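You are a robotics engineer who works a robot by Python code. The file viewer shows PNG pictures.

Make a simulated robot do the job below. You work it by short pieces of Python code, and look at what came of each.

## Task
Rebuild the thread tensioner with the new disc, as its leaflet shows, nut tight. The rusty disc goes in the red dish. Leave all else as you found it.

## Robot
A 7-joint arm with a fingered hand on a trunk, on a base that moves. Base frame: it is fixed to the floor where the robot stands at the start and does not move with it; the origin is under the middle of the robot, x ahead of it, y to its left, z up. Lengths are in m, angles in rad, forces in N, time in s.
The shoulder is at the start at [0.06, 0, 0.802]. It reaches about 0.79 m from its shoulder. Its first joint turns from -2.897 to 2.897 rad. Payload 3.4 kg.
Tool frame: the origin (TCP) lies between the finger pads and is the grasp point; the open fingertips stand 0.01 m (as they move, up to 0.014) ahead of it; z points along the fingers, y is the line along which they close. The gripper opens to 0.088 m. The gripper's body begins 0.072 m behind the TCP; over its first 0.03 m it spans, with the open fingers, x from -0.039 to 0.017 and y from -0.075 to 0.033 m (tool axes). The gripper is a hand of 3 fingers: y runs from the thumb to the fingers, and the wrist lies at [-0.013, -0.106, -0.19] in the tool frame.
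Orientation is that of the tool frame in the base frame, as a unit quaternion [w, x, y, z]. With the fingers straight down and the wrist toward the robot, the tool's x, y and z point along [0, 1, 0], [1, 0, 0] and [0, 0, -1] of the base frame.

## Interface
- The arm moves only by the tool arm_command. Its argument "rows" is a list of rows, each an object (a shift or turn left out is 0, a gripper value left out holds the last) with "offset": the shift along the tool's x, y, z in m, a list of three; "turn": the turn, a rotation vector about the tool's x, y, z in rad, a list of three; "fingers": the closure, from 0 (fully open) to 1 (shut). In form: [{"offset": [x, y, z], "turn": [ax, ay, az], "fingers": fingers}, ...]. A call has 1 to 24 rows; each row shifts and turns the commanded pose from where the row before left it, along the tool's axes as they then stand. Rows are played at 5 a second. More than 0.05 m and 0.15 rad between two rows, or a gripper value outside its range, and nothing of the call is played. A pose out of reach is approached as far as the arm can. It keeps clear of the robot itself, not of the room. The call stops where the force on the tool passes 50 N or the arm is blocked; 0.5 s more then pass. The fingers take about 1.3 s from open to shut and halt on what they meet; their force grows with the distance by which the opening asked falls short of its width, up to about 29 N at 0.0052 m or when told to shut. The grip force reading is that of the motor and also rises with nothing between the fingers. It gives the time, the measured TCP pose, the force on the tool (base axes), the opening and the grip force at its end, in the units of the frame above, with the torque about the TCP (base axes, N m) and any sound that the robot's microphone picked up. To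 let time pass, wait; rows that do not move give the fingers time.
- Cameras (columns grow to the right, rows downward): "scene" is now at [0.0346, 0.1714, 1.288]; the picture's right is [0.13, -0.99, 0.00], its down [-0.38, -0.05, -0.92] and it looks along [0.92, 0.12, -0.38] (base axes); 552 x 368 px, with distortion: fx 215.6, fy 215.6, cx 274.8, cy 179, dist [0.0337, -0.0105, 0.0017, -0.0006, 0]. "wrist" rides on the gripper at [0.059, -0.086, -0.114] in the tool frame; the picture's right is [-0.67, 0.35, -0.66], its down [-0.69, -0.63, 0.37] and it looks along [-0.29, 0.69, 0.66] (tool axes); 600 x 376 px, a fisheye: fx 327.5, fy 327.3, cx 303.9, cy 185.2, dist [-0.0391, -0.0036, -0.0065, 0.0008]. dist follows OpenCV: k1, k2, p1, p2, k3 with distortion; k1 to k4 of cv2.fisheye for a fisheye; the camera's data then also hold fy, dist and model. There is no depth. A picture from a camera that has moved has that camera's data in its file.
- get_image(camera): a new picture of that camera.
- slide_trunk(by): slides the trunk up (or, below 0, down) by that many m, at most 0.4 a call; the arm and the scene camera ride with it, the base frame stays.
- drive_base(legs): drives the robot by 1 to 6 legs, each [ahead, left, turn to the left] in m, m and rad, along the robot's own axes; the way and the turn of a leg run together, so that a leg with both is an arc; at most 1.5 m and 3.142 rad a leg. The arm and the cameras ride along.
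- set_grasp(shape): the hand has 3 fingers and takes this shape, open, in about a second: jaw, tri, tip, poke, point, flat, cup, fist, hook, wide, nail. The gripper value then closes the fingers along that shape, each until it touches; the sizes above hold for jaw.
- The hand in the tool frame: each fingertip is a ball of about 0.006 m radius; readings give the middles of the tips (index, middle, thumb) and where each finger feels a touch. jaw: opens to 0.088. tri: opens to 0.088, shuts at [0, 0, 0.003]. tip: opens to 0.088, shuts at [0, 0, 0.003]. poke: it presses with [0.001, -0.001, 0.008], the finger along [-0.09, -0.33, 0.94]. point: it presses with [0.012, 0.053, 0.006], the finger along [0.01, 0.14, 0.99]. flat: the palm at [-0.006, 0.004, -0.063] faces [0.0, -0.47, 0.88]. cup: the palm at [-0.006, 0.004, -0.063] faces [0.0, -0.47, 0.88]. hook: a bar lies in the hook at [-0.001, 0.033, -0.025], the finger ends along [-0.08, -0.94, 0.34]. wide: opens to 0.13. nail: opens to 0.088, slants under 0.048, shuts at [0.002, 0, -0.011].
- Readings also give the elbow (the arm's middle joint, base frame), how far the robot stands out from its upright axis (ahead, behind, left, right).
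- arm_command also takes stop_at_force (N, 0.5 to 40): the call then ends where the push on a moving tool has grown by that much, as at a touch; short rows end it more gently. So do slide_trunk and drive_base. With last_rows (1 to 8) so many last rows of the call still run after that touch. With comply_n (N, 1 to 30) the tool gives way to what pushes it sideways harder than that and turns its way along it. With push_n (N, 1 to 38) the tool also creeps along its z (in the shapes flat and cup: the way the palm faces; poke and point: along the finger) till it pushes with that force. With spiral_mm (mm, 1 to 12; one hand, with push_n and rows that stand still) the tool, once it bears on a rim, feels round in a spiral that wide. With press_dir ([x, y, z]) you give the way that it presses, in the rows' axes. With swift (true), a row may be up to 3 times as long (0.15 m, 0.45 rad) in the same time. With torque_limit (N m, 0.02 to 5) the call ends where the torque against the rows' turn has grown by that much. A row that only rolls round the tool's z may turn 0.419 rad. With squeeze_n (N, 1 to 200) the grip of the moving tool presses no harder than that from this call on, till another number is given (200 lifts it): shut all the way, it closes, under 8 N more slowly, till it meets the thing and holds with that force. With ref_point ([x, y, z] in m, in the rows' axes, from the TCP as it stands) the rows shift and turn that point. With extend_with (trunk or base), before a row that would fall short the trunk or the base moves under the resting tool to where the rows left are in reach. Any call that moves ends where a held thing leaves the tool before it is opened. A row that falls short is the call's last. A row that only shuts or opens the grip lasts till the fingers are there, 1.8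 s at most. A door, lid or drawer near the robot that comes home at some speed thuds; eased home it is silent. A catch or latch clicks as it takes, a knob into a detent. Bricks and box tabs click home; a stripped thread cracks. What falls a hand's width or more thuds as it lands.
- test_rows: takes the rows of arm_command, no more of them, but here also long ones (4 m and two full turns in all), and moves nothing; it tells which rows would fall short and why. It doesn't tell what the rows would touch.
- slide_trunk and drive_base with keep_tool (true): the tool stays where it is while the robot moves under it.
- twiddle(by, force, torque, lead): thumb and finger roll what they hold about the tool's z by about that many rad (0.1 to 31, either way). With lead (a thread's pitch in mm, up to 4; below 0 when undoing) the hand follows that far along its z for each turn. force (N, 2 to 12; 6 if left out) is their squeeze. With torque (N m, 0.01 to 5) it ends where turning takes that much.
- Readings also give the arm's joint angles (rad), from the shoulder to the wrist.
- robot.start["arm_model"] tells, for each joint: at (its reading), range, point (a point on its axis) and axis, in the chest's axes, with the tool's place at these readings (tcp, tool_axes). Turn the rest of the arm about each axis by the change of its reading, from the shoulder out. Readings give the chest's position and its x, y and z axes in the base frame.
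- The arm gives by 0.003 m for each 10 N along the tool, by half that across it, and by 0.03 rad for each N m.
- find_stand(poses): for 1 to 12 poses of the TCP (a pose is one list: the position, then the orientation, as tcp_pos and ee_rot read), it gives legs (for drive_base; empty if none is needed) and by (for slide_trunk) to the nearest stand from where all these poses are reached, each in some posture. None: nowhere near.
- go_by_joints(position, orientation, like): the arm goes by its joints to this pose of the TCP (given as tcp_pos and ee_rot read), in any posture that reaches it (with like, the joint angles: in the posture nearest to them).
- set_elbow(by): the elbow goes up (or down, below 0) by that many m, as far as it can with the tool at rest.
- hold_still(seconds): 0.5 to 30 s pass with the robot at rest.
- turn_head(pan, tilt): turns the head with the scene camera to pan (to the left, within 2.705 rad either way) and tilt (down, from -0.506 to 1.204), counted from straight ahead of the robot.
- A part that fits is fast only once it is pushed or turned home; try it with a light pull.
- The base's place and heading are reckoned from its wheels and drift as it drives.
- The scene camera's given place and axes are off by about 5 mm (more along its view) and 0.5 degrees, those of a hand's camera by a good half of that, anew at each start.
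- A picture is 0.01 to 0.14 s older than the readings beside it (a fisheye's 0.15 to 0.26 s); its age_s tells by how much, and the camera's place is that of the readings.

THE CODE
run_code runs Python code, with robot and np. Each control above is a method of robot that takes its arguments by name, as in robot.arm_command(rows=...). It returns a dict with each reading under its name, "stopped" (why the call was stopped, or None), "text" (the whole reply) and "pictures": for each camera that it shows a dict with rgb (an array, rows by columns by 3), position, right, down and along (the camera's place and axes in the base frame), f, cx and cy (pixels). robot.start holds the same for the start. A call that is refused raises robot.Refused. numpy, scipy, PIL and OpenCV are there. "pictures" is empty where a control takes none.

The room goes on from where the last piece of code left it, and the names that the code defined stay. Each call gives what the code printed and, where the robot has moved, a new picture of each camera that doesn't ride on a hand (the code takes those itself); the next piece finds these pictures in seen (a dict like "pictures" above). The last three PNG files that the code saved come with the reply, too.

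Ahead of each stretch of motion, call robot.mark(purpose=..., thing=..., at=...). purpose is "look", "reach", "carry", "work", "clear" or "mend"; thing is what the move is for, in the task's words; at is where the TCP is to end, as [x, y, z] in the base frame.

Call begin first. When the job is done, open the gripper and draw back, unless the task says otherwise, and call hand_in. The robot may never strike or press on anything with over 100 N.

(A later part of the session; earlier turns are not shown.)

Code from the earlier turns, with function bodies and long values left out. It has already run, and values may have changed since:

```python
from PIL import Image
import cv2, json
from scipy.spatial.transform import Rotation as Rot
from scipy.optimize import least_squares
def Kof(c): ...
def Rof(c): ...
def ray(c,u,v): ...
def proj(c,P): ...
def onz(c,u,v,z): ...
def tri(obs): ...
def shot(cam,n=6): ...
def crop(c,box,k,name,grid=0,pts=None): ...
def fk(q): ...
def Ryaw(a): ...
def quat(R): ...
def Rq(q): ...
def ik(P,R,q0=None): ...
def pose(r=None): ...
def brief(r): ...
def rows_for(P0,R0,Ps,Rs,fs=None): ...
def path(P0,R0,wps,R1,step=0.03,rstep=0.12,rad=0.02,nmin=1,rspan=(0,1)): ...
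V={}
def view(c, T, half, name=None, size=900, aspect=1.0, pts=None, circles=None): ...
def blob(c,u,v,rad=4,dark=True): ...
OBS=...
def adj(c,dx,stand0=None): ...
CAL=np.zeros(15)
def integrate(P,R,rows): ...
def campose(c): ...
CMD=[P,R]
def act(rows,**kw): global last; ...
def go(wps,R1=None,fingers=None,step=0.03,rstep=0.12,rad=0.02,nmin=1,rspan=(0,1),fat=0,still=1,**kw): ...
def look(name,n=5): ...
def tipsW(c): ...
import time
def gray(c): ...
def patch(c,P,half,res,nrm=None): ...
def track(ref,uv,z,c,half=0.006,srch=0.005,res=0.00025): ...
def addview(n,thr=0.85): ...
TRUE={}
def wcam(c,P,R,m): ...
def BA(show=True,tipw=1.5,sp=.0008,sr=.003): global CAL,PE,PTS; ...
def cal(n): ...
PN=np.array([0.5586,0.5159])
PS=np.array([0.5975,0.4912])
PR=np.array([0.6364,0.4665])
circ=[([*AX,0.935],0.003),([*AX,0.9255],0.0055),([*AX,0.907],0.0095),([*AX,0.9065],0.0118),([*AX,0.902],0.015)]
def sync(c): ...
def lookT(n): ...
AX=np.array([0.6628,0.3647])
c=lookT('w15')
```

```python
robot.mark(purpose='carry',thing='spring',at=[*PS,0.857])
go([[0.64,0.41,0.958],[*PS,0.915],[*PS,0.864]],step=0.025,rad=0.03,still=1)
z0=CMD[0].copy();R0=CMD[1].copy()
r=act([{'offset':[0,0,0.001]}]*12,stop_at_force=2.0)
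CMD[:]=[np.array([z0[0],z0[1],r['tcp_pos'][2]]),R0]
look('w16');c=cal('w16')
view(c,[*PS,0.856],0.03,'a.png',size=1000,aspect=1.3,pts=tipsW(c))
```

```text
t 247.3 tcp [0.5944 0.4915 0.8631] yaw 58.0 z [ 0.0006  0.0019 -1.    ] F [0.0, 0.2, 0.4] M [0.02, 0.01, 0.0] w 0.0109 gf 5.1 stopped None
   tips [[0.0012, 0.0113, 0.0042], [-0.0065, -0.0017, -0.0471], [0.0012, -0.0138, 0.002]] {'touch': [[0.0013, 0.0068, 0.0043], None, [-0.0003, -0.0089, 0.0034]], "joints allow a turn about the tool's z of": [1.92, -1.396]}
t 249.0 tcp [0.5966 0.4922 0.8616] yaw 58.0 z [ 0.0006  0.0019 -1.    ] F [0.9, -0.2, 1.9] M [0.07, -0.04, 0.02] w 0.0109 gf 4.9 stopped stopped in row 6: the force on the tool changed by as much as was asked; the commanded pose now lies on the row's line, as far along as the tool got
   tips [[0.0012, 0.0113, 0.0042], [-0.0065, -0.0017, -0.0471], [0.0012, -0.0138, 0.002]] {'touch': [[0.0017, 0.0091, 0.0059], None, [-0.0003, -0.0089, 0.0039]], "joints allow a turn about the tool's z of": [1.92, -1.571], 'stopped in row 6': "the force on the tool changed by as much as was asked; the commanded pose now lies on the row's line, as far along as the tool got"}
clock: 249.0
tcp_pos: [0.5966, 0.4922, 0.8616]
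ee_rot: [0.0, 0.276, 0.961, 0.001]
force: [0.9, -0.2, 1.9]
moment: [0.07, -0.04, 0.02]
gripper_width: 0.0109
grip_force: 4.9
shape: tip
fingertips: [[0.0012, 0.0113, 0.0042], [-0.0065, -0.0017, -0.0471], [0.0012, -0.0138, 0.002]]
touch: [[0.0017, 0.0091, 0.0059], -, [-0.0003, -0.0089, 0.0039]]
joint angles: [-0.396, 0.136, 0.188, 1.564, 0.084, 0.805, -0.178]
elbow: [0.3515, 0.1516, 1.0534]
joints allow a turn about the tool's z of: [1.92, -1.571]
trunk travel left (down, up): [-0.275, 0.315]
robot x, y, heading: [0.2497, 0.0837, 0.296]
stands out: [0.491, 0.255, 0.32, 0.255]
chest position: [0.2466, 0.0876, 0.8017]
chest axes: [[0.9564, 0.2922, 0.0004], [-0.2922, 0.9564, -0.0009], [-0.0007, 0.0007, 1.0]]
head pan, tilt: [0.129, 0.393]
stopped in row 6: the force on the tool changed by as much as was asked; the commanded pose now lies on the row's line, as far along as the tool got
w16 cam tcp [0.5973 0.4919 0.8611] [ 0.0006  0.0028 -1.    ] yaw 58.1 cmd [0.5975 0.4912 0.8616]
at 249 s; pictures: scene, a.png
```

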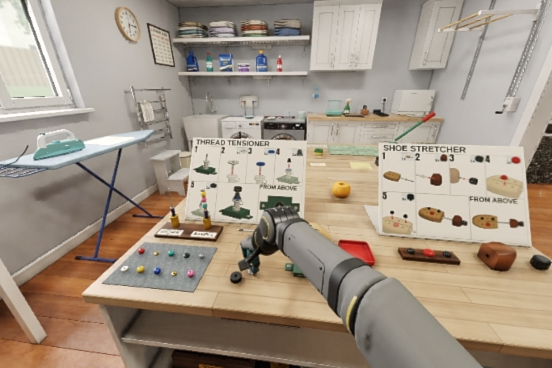

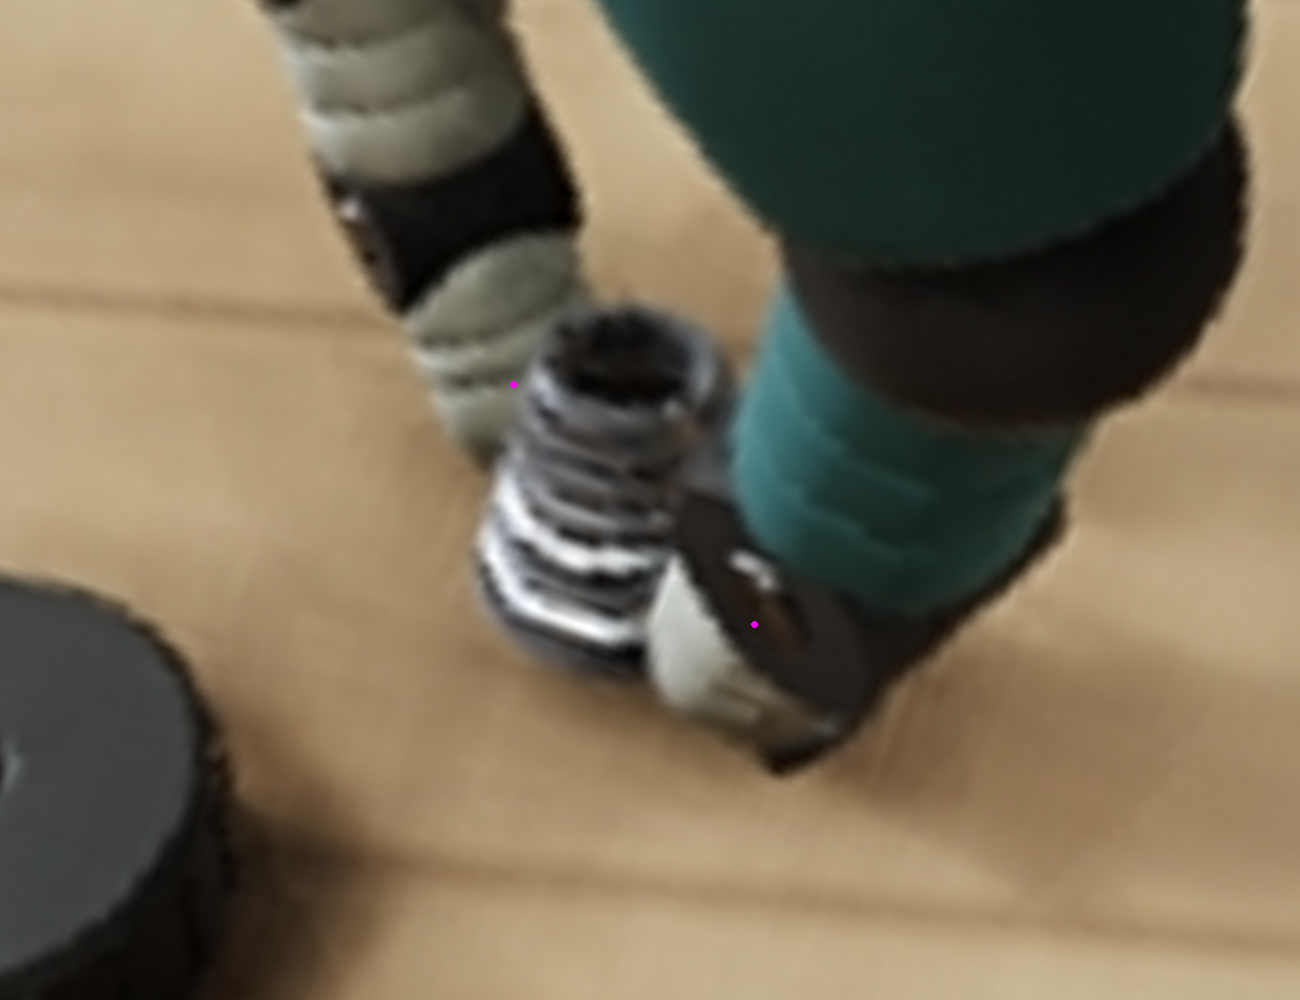

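```python
def ortho(c,x0,x1,y0,y1,z,res=0.0004):
    ys=np.arange(y1,y0,-res);xs=np.arange(x1,x0,-res);Y,X=np.meshgrid(ys,xs)
    P=np.stack([X,Y,0*X+z],-1);uv=proj(c,P.reshape(-1,3)).reshape(*X.shape,2).astype(np.float32)
    return cv2.remap(c['rgb'],uv[...,0],uv[...,1],cv2.INTER_CUBIC)
ims=[ortho(cal(n),0.50,0.76,0.36,0.64,0.85) for n in ('w2','w5','w10','w8','w12','w16')]
im=np.vstack([np.hstack(ims[:3]),np.hstack(ims[3:])])
Image.fromarray(np.clip((im.astype(float)-120)*2.2,0,255).astype(np.uint8)).save('a.png');print(im.shape)
```

```text
(1300, 2100, 3)
at 249 s; pictures: none, as the robot has not moved
```

View /workdir/runs/start0/a.png

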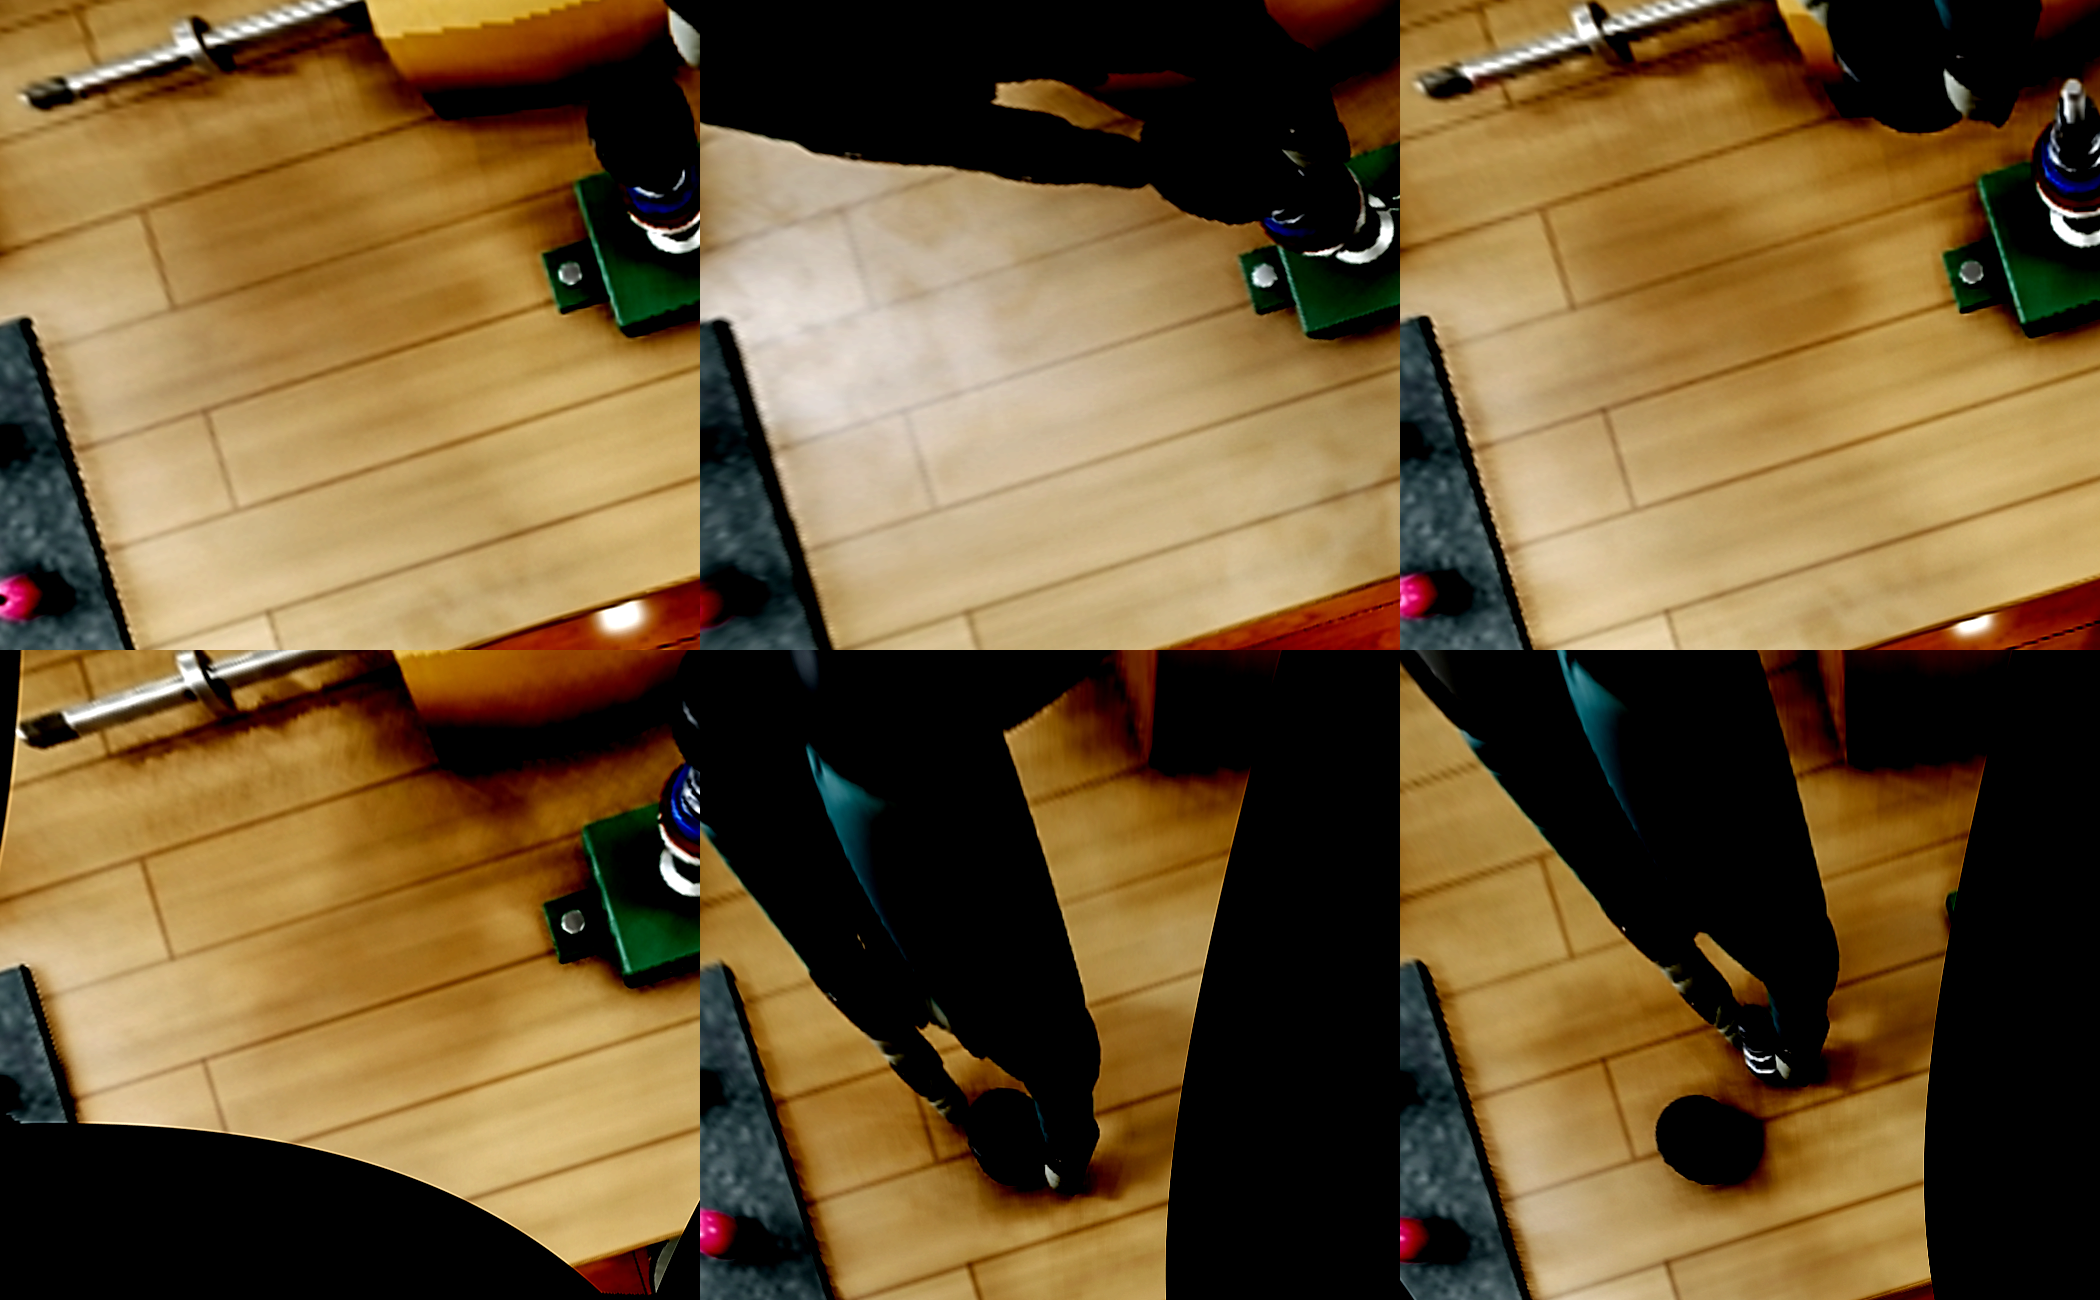

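```python
def hp(I):
    g=I.mean(2).astype(np.float32);return cv2.GaussianBlur(g,(0,0),1.5)-cv2.GaussianBlur(g,(0,0),8)
def trackT(ref,uv,z,c,half=0.012,srch=0.005,res=0.0004):
    P=onz(ref,*uv,z)
    T,ok1,e1,e2=patch(ref,P,half,res);I,ok2,_,_=patch(c,P,half+srch,res)
    if not(ok1 and ok2): return None,0
    m=cv2.matchTemplate(hp(I),hp(T),cv2.TM_CCOEFF_NORMED);_,sc,_,(x,y)=cv2.minMaxLoc(m)
    if not(0<x<m.shape[1]-1 and 0<y<m.shape[0]-1): return None,0
    dx=0.5*(m[y,x-1]-m[y,x+1])/(m[y,x-1]-2*m[y,x]+m[y,x+1]);dy=0.5*(m[y-1,x]-m[y+1,x])/(m[y-1,x]-2*m[y,x]+m[y+1,x])
    k=(m.shape[0]-1)/2
    return tuple(proj(c,P+(x+dx-k)*res*e1+(y+dy-k)*res*e2)[0]),sc
TJ={}
for i,(cc,rr) in enumerate([(144,211),(174,308),(205,410),(235,508),(269,610)]):
    P=np.array([0.76-rr*0.0004,0.64-cc*0.0004,0.85]);k='j%d'%i;TJ[k]='w10';PTS[k]=P;OBS[k]={'w10':tuple(proj(cal('w10'),P)[0])}
def addT(n,thr=0.8):
    out={}
    for k,rn in TJ.items():
        if rn==n: continue
        uv,sc=trackT(cal(rn),OBS[k][rn],PTS[k][2],cal(n))
        if uv is not None and sc>thr: OBS[k][n]=uv;out[k]=round(sc,2)
    print(n,out)
for n in ['w1','w2','w3','w4','w5','w6','w7','w8','w9','w11','w12','w13','w14','w15','w16']: addT(n)
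for n in ('w11','w12','w16'): addview(n)
t0=time.time();BA(1);print(time.time()-t0)
```

```text
w1 {'j0': 0.98, 'j1': 0.96, 'j2': 0.98, 'j3': 0.98}
w2 {'j0': 0.96, 'j1': 0.96, 'j2': 0.97, 'j3': 0.98, 'j4': 0.98}
w3 {'j0': 0.96, 'j1': 0.96, 'j2': 0.96, 'j3': 0.97, 'j4': 0.98}
w4 {'j0': 0.96, 'j1': 0.96, 'j2': 0.95, 'j3': 0.96, 'j4': 0.98}
w5 {'j0': 0.8, 'j2': 0.9, 'j3': 0.95, 'j4': 0.97}
w6 {'j0': 0.8, 'j1': 0.8, 'j2': 0.9, 'j3': 0.96, 'j4': 0.97}
w7 {'j2': 0.91, 'j3': 0.95, 'j4': 0.96}
w8 {'j0': 0.96, 'j1': 0.96, 'j2': 0.97}
w9 {'j2': 0.91, 'j3': 0.95, 'j4': 0.96}
w11 {'j4': 0.98}
w12 {'j3': 0.8, 'j4': 0.98}
w13 {'j0': 0.96, 'j1': 0.96, 'j2': 0.95, 'j4': 0.98}
w14 {'j0': 0.95, 'j1': 0.92, 'j2': 0.94}
w15 {'j0': 0.97, 'j1': 0.95, 'j2': 0.95, 'j4': 0.98}
w16 {'j1': 0.96, 'j2': 0.97, 'j4': 0.98}
w11 {'mat': 0.88}
w12 {'mat': 0.9}
w16 {'mat': 0.92}
cost 96.58579273246966 607
wrist [ 0.001  -0.0025 -0.0021  0.0034  0.0029 -0.0047] [0.0005 0.0006 0.0009 0.0022 0.0015 0.0019]
scene [ 0.0015  0.0008  0.0068 -0.0051  0.0002  0.0005] base [-0.0011 -0.0029  0.0061]
scrL [0.6487 0.4101 0.856 ] [0.0004 0.0004 0.0009] 
scrR [0.677  0.32   0.8561] [0.0005 0.0004 0.0009] 
nut [0.6629 0.3649 0.9404] [0.0006 0.0004 0.001 ] 
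earRF [0.6689 0.3069 0.8514] [0.0005 0.0004 0.001 ] 
earRB [0.6917 0.314  0.8522] [0.0005 0.0004 0.001 ] 
earLB [0.6572 0.4226 0.8529] [0.0004 0.0004 0.0009] 
h1 [0.7357 0.4422 0.8958] [0.0009 0.0007 0.0013] 
h2 [0.746  0.4118 0.8949] [0.0008 0.0005 0.0011] 
h3 [0.7553 0.381  0.8955] [0.0006 0.0005 0.001 ] 
h5 [0.7823 0.4236 0.8953] [0.0006 0.0006 0.0009] 
lfscr [0.8157 0.5707 0.9108] [0.0014 0.0012 0.0014] 
mat [0.6317 0.6272 0.8523] [0.0007 0.0007 0.001 ] 
disc [0.6461 0.229  0.8712] [0.0009 0.0006 0.0013] 
j0 [0.6747 0.5826 0.8499] [0.0007 0.0008 0.0011] 
j1 [0.6359 0.5703 0.85  ] [0.0006 0.0006 0.001 ] 
j2 [0.5952 0.5578 0.8498] [0.0006 0.0006 0.001 ] 
j3 [0.556  0.5455 0.8499] [0.0006 0.0006 0.001 ] 
j4 [0.5152 0.5317 0.8499] [0.0006 0.0006 0.001 ] 
w0 true [0.4205 0.1377 1.0702] [-0.0003  0.0001] cam-true [-0.0007 -0.0006 -0.0001] read-true [ 0.0008  0.0005 -0.    ]
w1 true [0.6095 0.3429 1.0697] [ 0.0019 -0.0006] cam-true [-0.0001 -0.0007  0.0014] read-true [-0.0007 -0.0007 -0.0004]
w10 true [0.6449 0.396  0.9758] [0.0056 0.0017] cam-true [ 0.0002 -0.0002  0.0004] read-true [ 0.0005 -0.001  -0.0004]
w11 true [0.5591 0.5157 0.8631] [-0.0017 -0.0013] cam-true [-0.0009  0.0003  0.    ] read-true [ 0.0001 -0.0006 -0.0004]
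w12 true [0.559  0.5156 0.8622] [-0.0022 -0.0019] cam-true [-0.0009  0.0003  0.0002] read-true [ 0.0003 -0.0008 -0.0005]
w13 true [0.6622 0.3649 0.9518] [-0.0011  0.0036] cam-true [ 0.0004 -0.0004 -0.001 ] read-true [ 0.0003 -0.0006 -0.0011]
w14 true [0.6633 0.365  0.9175] [0.0011 0.002 ] cam-true [-0.0004  0.0009  0.0008] read-true [-0.0003  0.001  -0.0014]
w15 true [0.6639 0.3642 0.955 ] [0.0006 0.0019] cam-true [ 0.0004 -0.0002  0.0005] read-true [ 0.0001 -0.001  -0.    ]
w16 true [0.5967 0.492  0.8608] [0.0005 0.0019] cam-true [ 0.0006 -0.0001  0.0003] read-true [-0.0001  0.0002  0.0008]
w2 true [0.6541 0.3629 1.0214] [0.0044 0.0014] cam-true [-0.0002  0.0018  0.0004] read-true [-0.0001  0.0012 -0.001 ]
w3 true [0.6603 0.3626 0.9622] [-0.0011 -0.0013] cam-true [0.001  0.0009 0.0014] read-true [-0.0005 -0.0005  0.0008]
w4 true [0.6619 0.3634 0.9418] [-0.0031  0.0015] cam-true [ 0.0001 -0.0001  0.0006] read-true [ 0.0002 -0.0006 -0.0016]
w5 true [0.6635 0.3652 0.9414] [0.0099 0.0001] cam-true [ 0.      0.0003 -0.0001] read-true [-0.0002 -0.001   0.0008]
w6 true [0.6624 0.3653 0.9433] [0.0079 0.0005] cam-true [0.0002 0.0009 0.0004] read-true [ 0.0013 -0.0009 -0.0001]
w7 true [0.6627 0.3658 0.9456] [0.0128 0.0132] cam-true [-0.0007  0.0018  0.0018] read-true [-0.0001  0.0002 -0.001 ]
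w8 true [0.6632 0.365  0.9446] [0.0039 0.0029] cam-true [-0.0009  0.0017  0.0001] read-true [-0.     -0.0002 -0.0013]
w9 true [0.6624 0.3645 0.95  ] [0.0043 0.0041] cam-true [-0.0004  0.0005  0.0005] read-true [ 0.0009 -0.0009 -0.0013]
6.903671026229858
at 249 s; pictures: none, as the robot has not moved
```

```python
SPR_SET=CMD[0].copy()
robot.mark(purpose='clear',thing='spring',at=[*PS,0.90])
act([{'fingers':0.82},{'fingers':0.76},{'fingers':0.70},{'fingers':0.64}])
look('w17');addT('w17');addview('w17');c=cal('w17')
view(c,[*PS,0.856],0.03,'a.png',size=1000,aspect=1.3,pts=tipsW(c))
```

```text
t 251.3 tcp [0.5971 0.4922 0.8613] yaw 58.0 z [ 0.0006  0.0019 -1.    ] F [-0.1, 0.4, 0.4] M [0.01, -0.01, 0.02] w 0.0327 gf 0.1 stopped None
   tips [[-0.0005, 0.022, 0.0027], [-0.007, -0.0034, -0.0406], [0.0002, -0.0228, 0.0032]] {'mean force': [-0.17, -0.01, 1.03], 'touch': [[0.0029, 0.024, 0.0103], None, None], "joints allow a turn about the tool's z of": [1.92, -1.571]}
w17 cam tcp [0.5978 0.4919 0.8608] [ 0.0004  0.0022 -1.    ] yaw 58.1 cmd [0.5975 0.4912 0.8616]
w17 {'j1': 0.87, 'j2': 0.97, 'j4': 0.97}
w17 {'mat': 0.92}
at 251 s; pictures: scene, a.png
```

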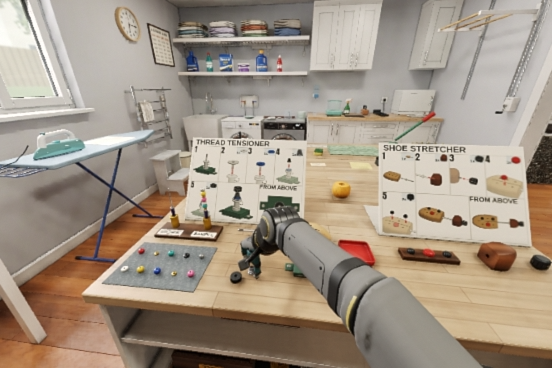

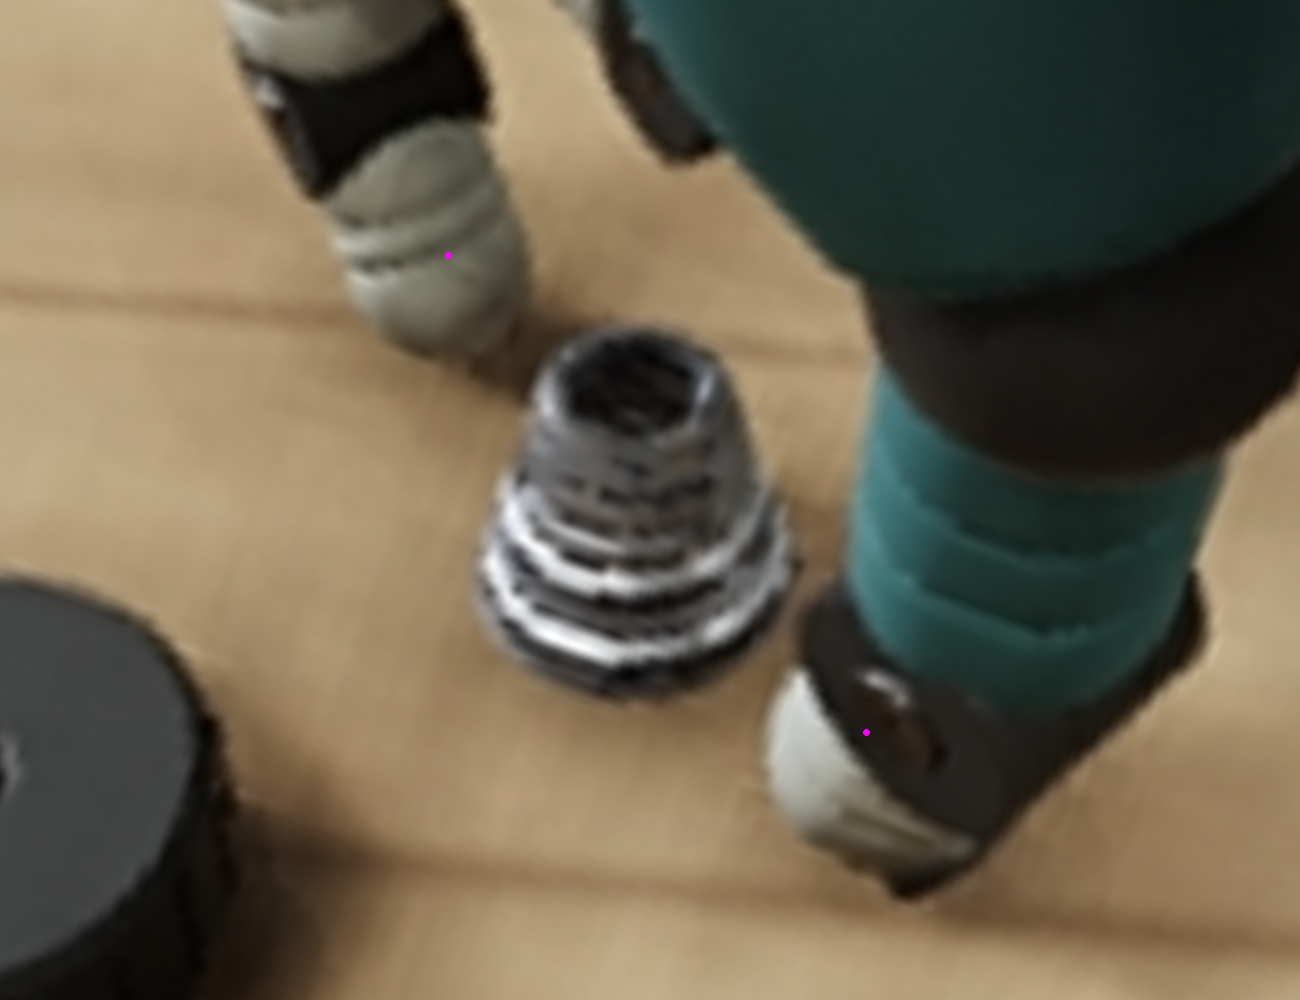

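```python
robot.mark(purpose='reach',thing='blue ring',at=[*AX,0.93])
go([[*PS,0.91],[0.635,0.42,0.958],[*AX,0.958],[*AX,0.945]],step=0.03,rad=0.03,fingers=0.58,fat=0.5,still=0)
go([*AX,0.928],step=0.008,still=1)
def lookT(n):
    look(n);addview(n);addT(n);loc(n);c=cal(n);print('  true',c['tcp'],c['Rt'][:,2]);return c
def loc(n,sp=.0008,sr=.003):
    c=V[n];ks=[k for k in OBS if n in OBS[k] and k in PTS]
    mk=lambda e: wcam(c,c['tcp']+e[:3],Rot.from_rotvec(e[3:]).as_matrix()@c['Rt'],CAL[:6])
    def f(e):
        cc=mk(e);res=[e/np.array([sp]*3+[sr]*3),(cc['tcp']-c['read'][0])/sp,Rot.from_matrix(cc['Rt']@c['read'][1].T).as_rotvec()/sr]
        if ks: res.append(((proj(cc,[PTS[k] for k in ks])-np.array([OBS[k][n] for k in ks]))/0.3).ravel())
        return np.concatenate(res)
    s=least_squares(f,np.zeros(6),loss='soft_l1',f_scale=2,x_scale=0.001);TRUE[n]=mk(s.x)
loc('w17')
c=lookT('w18')
AX=PTS['nut'][:2].copy()
circ=[([*AX,0.935],0.002),([*AX,0.909],0.012),([*AX,0.909],0.004),([*AX,0.904],0.012),([*AX,0.904],0.015)]
view(c,[*AX,0.915],0.026,'a.png',size=1100,aspect=1.2,pts=tipsW(c),circles=circ)
view(cal('w15'),[*AX,0.915],0.026,'b.png',size=1100,aspect=1.2,circles=circ)
```

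```text
t 253.7 tcp [0.6641 0.3657 0.9436] yaw 58.0 z [-0.0014  0.0025 -1.    ] F [0.6, -0.3, 0.6] M [0.04, 0.02, -0.01] w 0.0364 gf 0.1 stopped None
   tips [[-0.0001, 0.0241, 0.0031], [-0.007, -0.0034, -0.0406], [0.0001, -0.0253, 0.0025]] {"joints allow a turn about the tool's z of": [1.92, -1.047]}
t 254.8 tcp [0.6625 0.3629 0.9273] yaw 58.0 z [ 0.0006  0.0019 -1.    ] F [0.1, 0.5, 0.8] M [0.02, 0.03, 0.02] w 0.0364 gf 0.0 stopped None
   tips [[-0.0001, 0.0241, 0.0031], [-0.007, -0.0034, -0.0406], [0.0001, -0.0253, 0.0025]] {"joints allow a turn about the tool's z of": [2.094, -1.222]}
w18 cam tcp [0.6625 0.3638 0.9286] [ 0.0017  0.0011 -1.    ] yaw 58.1 cmd [0.6628 0.3647 0.928 ]
w18 {'scrL': 0.97, 'scrR': 0.95, 'earRF': 0.98, 'earRB': 0.99, 'earLB': 0.99}
w18 {'j0': 0.97, 'j1': 0.93, 'j2': 0.93, 'j4': 0.98}
  true [0.663  0.3641 0.9295] [ 0.0013  0.0037 -1.    ]
at 255 s; pictures: scene, a.png, b.png
```

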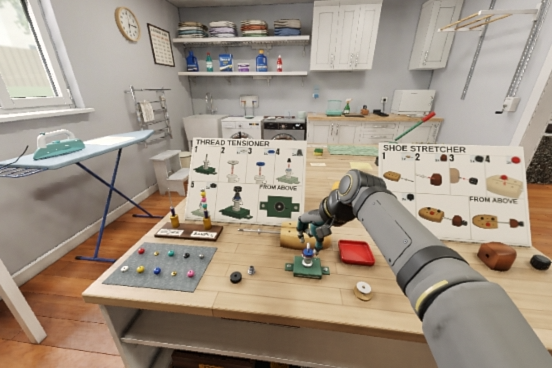

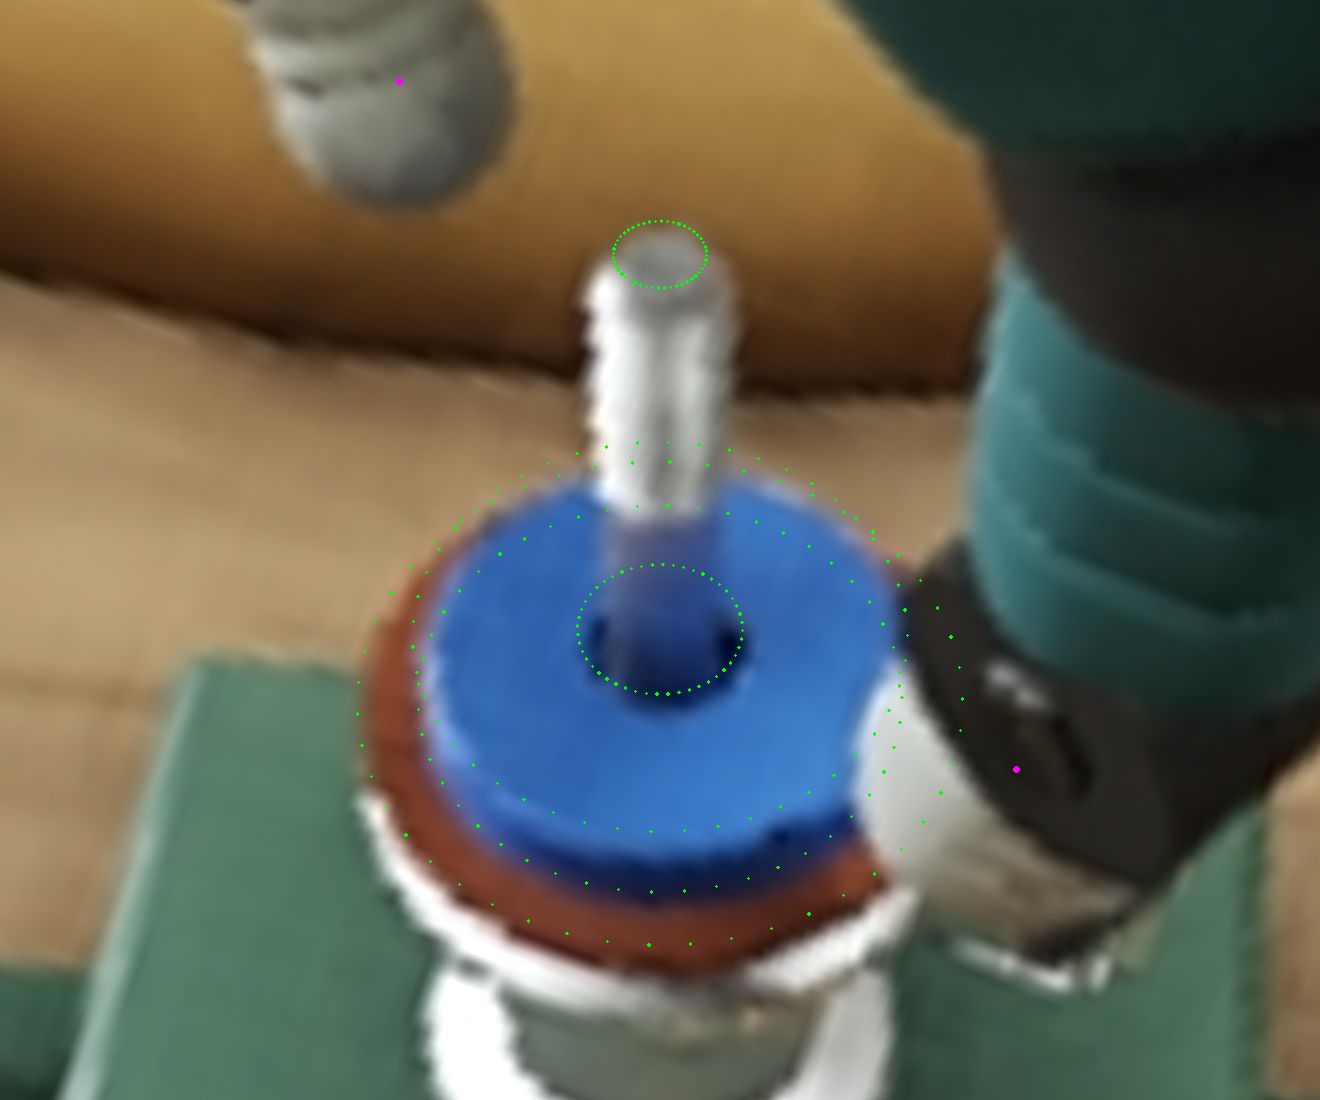

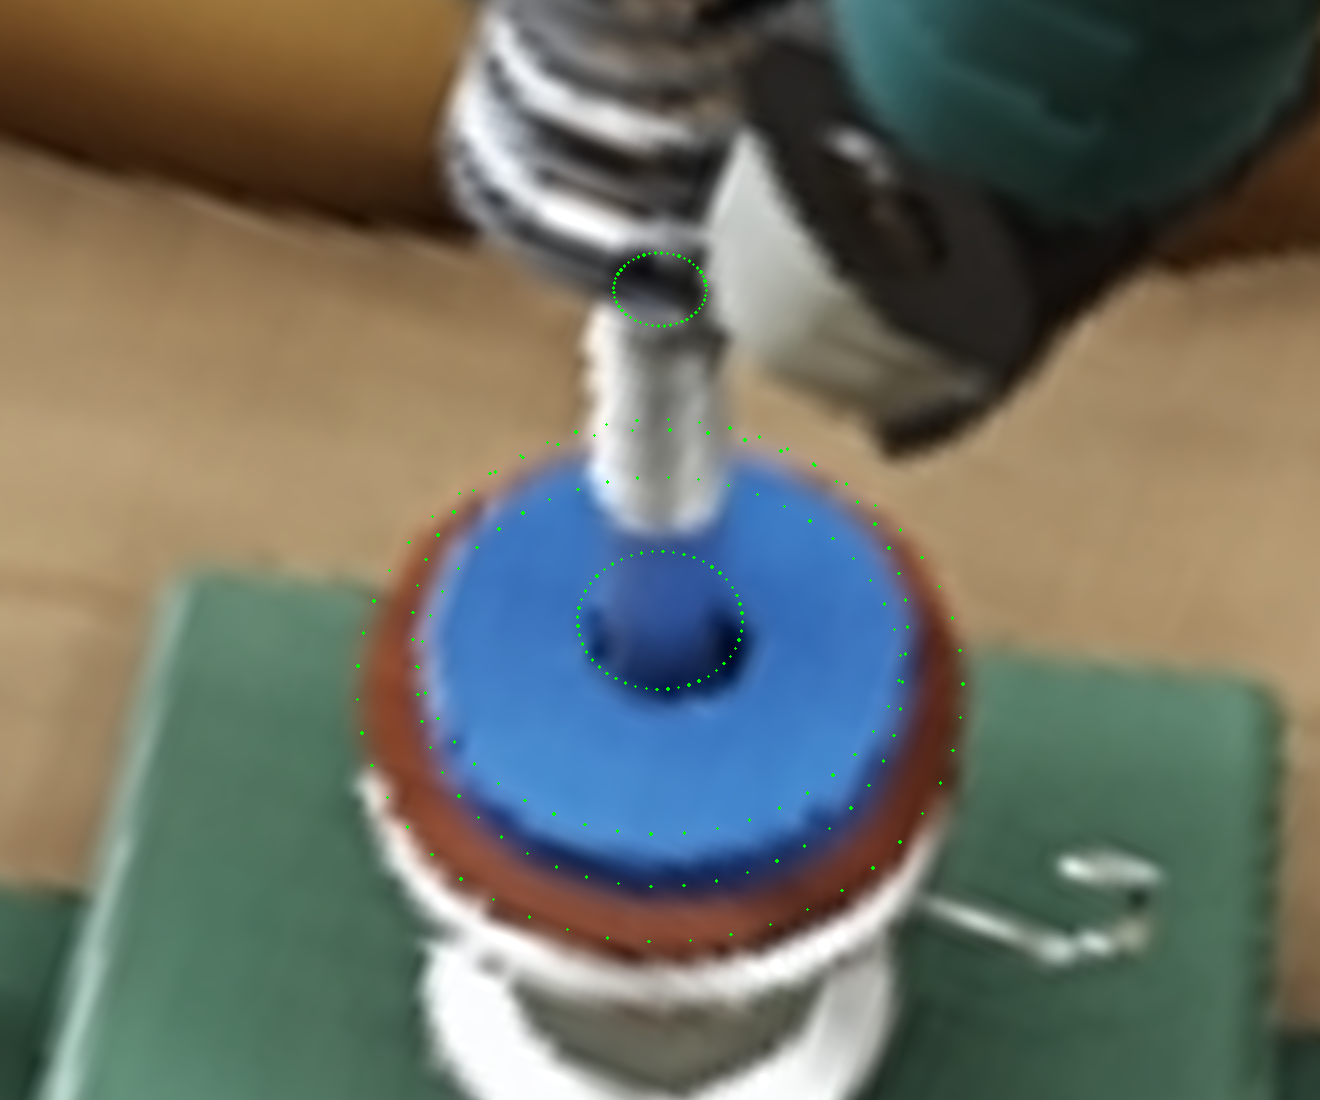

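```python
robot.mark(purpose='reach',thing='blue ring',at=[*AX,0.912])
go([0.6627,0.3650,0.9118],step=0.006,still=1)
act([{'fingers':1.0}],squeeze_n=5)
c=lookT('w19')
view(c,[*AX,0.912],0.026,'a.png',size=1100,aspect=1.2,pts=tipsW(c))
```

```text
t 256.0 tcp [0.6619 0.3653 0.9129] yaw 58.0 z [ 0.0006  0.0019 -1.    ] F [0.1, 0.0, 1.0] M [-0.01, 0.01, -0.01] w 0.0364 gf 0.1 stopped None
   tips [[-0.0001, 0.0241, 0.0031], [-0.007, -0.0034, -0.0406], [0.0001, -0.0253, 0.0025]] {'touch': [None, [-0.0029, 0.002, -0.0213], None], "joints allow a turn about the tool's z of": [2.094, -1.222]}
t 258.0 tcp [0.6621 0.3653 0.9125] yaw 58.0 z [ 0.0006  0.0019 -1.    ] F [1.4, 0.7, 1.8] M [0.04, -0.02, 0.0] w 0.0199 gf 2.6 stopped None
   tips [[-0.0003, 0.015, 0.0023], [-0.0075, -0.0029, -0.044], [0.0, -0.0162, 0.002]] {'mean force': [0.52, 0.27, 0.92], 'touch': [[0.0006, 0.0117, 0.0056], None, [-0.0011, -0.0118, 0.0026]], "joints allow a turn about the tool's z of": [2.094, -1.222]}
w19 cam tcp [0.6628 0.365  0.9121] [ 0.0004  0.0016 -1.    ] yaw 58.1 cmd [0.6627 0.365  0.9118]
w19 {'scrL': 0.97, 'scrR': 0.94, 'earRB': 0.97, 'earLB': 0.99}
w19 {'j0': 0.96, 'j1': 0.9, 'j2': 0.92}
  true [0.6624 0.3644 0.9121] [ 0.0001  0.0024 -1.    ]
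at 258 s; pictures: scene, a.png
```

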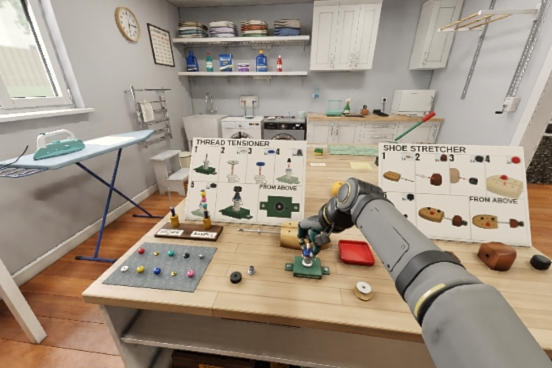

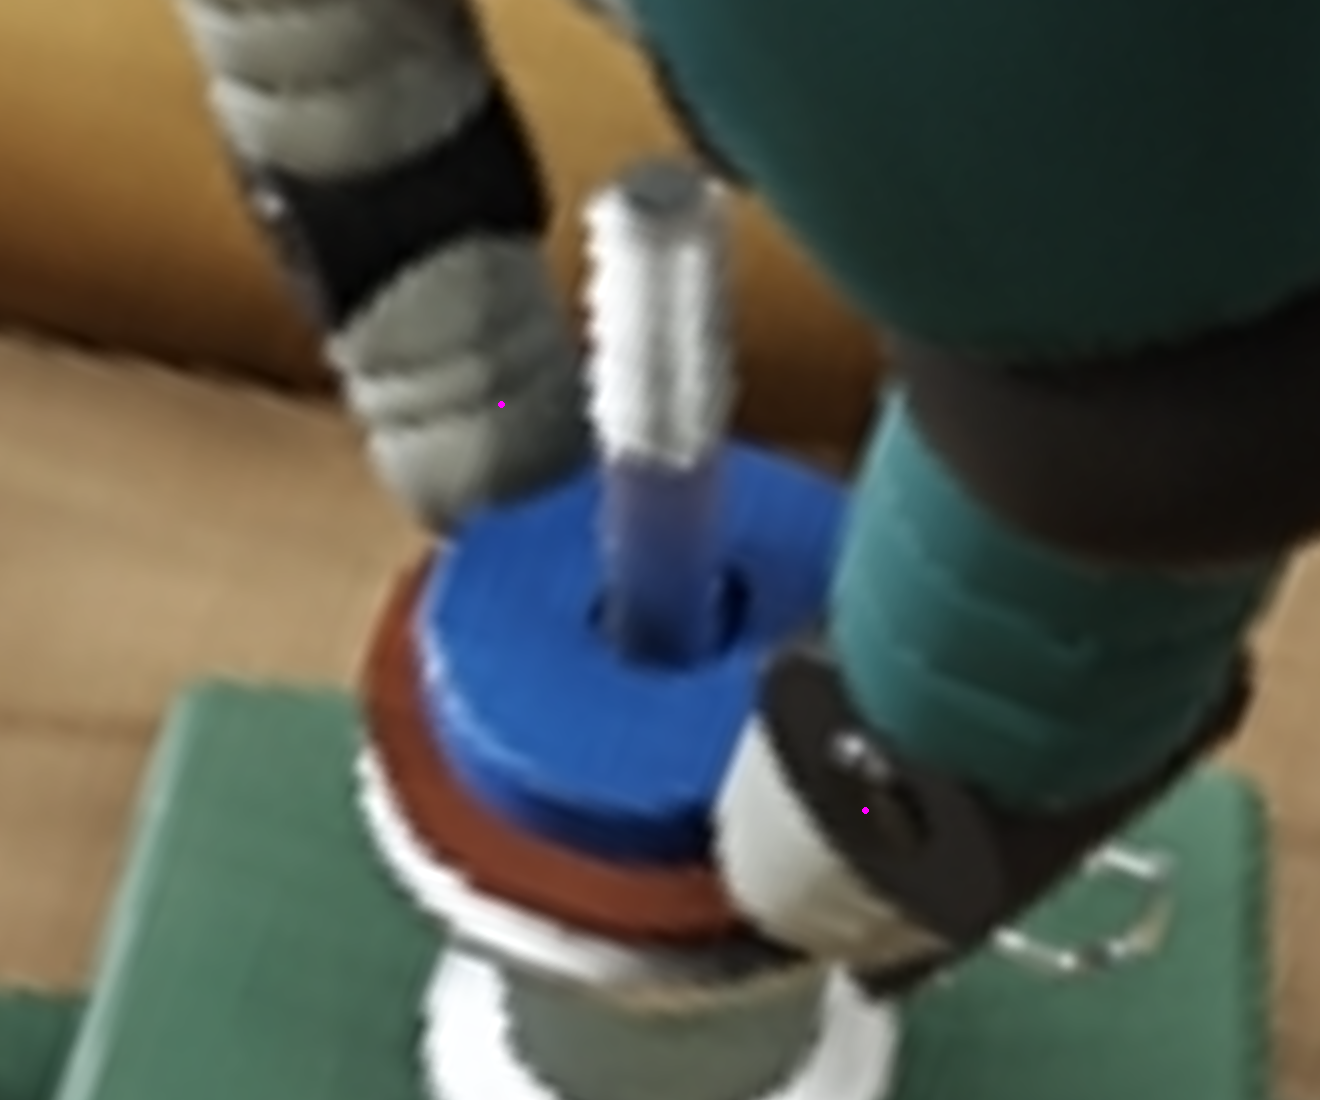

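```python
robot.mark(purpose='carry',thing='blue ring',at=[*PR,0.861])
P0,R0=CMD
Ps,Rs=path(P0,R0,[[P0[0],P0[1],0.955]],R0,step=0.006)
act([{'offset':[0,0,0]}]*2+rows_for(P0,R0,Ps,Rs)+[{'offset':[0,0,0]}],squeeze_n=5)
c=lookT('w20')
view(c,[*AX,0.93],0.04,'a.png',size=1100,aspect=1.2,pts=tipsW(c))
```

```text
t 259.7 tcp [0.6606 0.3628 0.9218] yaw 58.0 z [ 0.0006  0.0019 -1.    ] F [1.4, 2.1, 1.3] M [0.04, 0.01, 0.02] w 0.0106 gf 4.2 stopped stopped in row 7: the held thing left the tool; the commanded pose is now the measured one
   tips [[0.0013, 0.0083, 0.0034], [-0.0074, -0.0031, -0.045], [0.0005, -0.0092, 0.0016]] {'touch': [[-0.0006, 0.0042, 0.0034], None, None], "joints allow a turn about the tool's z of": [2.094, -1.222], 'stopped in row 7': 'the held thing left the tool; the commanded pose is now the measured one'}
clock: 259.7
tcp_pos: [0.6606, 0.3628, 0.9218]
ee_rot: [0.0, 0.276, 0.961, 0.001]
force: [1.4, 2.1, 1.3]
moment: [0.04, 0.01, 0.02]
gripper_width: 0.0106
grip_force: 4.2
shape: tip
fingertips: [[0.0013, 0.0083, 0.0034], [-0.0074, -0.0031, -0.045], [0.0005, -0.0092, 0.0016]]
touch: [[-0.0006, 0.0042, 0.0034], -, -]
joint angles: [-0.136, 0.037, 0.049, 1.48, 0.354, 1.075, -0.614]
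elbow: [0.3437, 0.1253, 1.0609]
joints allow a turn about the tool's z of: [2.094, -1.222]
trunk travel left (down, up): [-0.275, 0.315]
robot x, y, heading: [0.2497, 0.0837, 0.296]
stands out: [0.516, 0.255, 0.279, 0.255]
chest position: [0.2467, 0.0876, 0.8018]
chest axes: [[0.9564, 0.2922, 0.0003], [-0.2922, 0.9564, -0.0008], [-0.0005, 0.0007, 1.0]]
head pan, tilt: [0.129, 0.393]
stopped in row 7: the held thing left the tool; the commanded pose is now the measured one
w20 cam tcp [0.6626 0.3648 0.9216] [ 0.0007  0.0021 -1.    ] yaw 58.1 cmd [0.6606 0.3628 0.9218]
w20 {'scrL': 0.97, 'scrR': 0.97, 'earRF': 0.99, 'earRB': 0.95, 'earLB': 0.99, 'h1': 0.85}
w20 {'j0': 0.96, 'j1': 0.93, 'j2': 0.92, 'j4': 0.98}
  true [0.6618 0.3642 0.9225] [ 0.0002  0.0036 -1.    ]
at 260 s; pictures: scene, a.png
```

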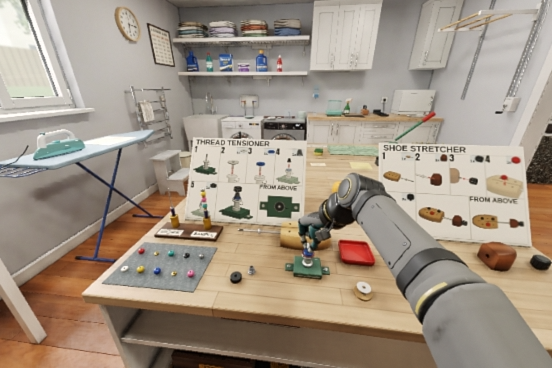

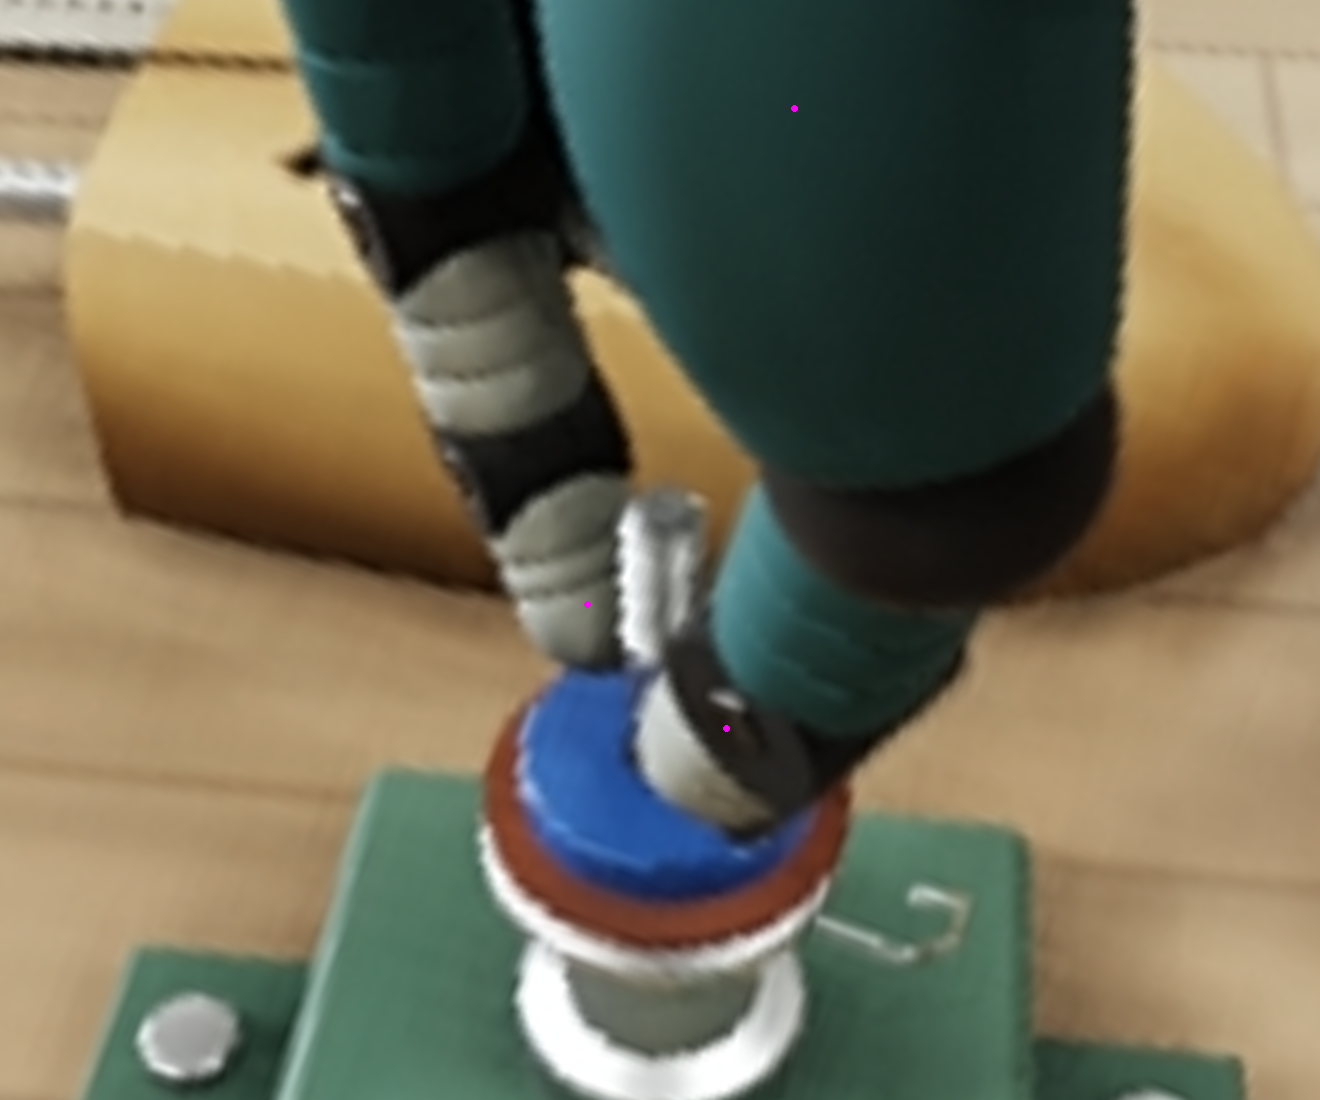

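```python
robot.mark(purpose='mend',thing='blue ring',at=[*AX,0.9225])
last=robot.set_grasp(shape='nail');brief(last)
CMD[:]=[np.array([0.6612,0.3635,0.922]),Ryaw(58)]
act([{'fingers':0.6}])
c=lookT('w21')
view(c,[*AX,0.925],0.04,'a.png',size=1100,aspect=1.3,pts=tipsW(c))
s=shot('scene');crop(s,(280,205,345,285),12,'b.png',10)
```

```text
t 260.8 tcp [0.6615 0.3637 0.9207] yaw 58.0 z [ 0.0006  0.0019 -1.    ] F [0.1, 0.2, 0.2] M [0.01, 0.02, 0.02] w 0.0759 gf 0.1 stopped None
   tips [[0.0, 0.0485, 0.0012], [-0.0072, -0.0044, -0.0402], [-0.0001, -0.0477, 0.0017]] {}
t 262.6 tcp [0.6615 0.3638 0.9208] yaw 58.0 z [ 0.0006  0.0019 -1.    ] F [0.9, 0.3, 0.6] M [0.0, -0.01, 0.0] w 0.0358 gf 0.0 stopped None
   tips [[0.0005, 0.0231, -0.0111], [-0.0086, -0.0031, -0.0403], [0.0009, -0.0239, -0.0121]] {'mean force': [-0.04, -0.21, 0.01], "joints allow a turn about the tool's z of": [2.094, -1.222]}
w21 cam tcp [0.6625 0.3642 0.9212] [ 0.0006  0.0016 -1.    ] yaw 58.1 cmd [0.6612 0.3635 0.922 ]
w21 {'scrL': 0.96, 'scrR': 0.96, 'earRF': 0.99, 'earRB': 0.98, 'earLB': 0.99, 'h1': 0.85}
w21 {'j0': 0.96, 'j1': 0.94, 'j2': 0.93, 'j4': 0.98}
  true [0.6617 0.3638 0.9213] [ 0.0002  0.0025 -1.    ]
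at 263 s; pictures: scene, a.png, b.png
```

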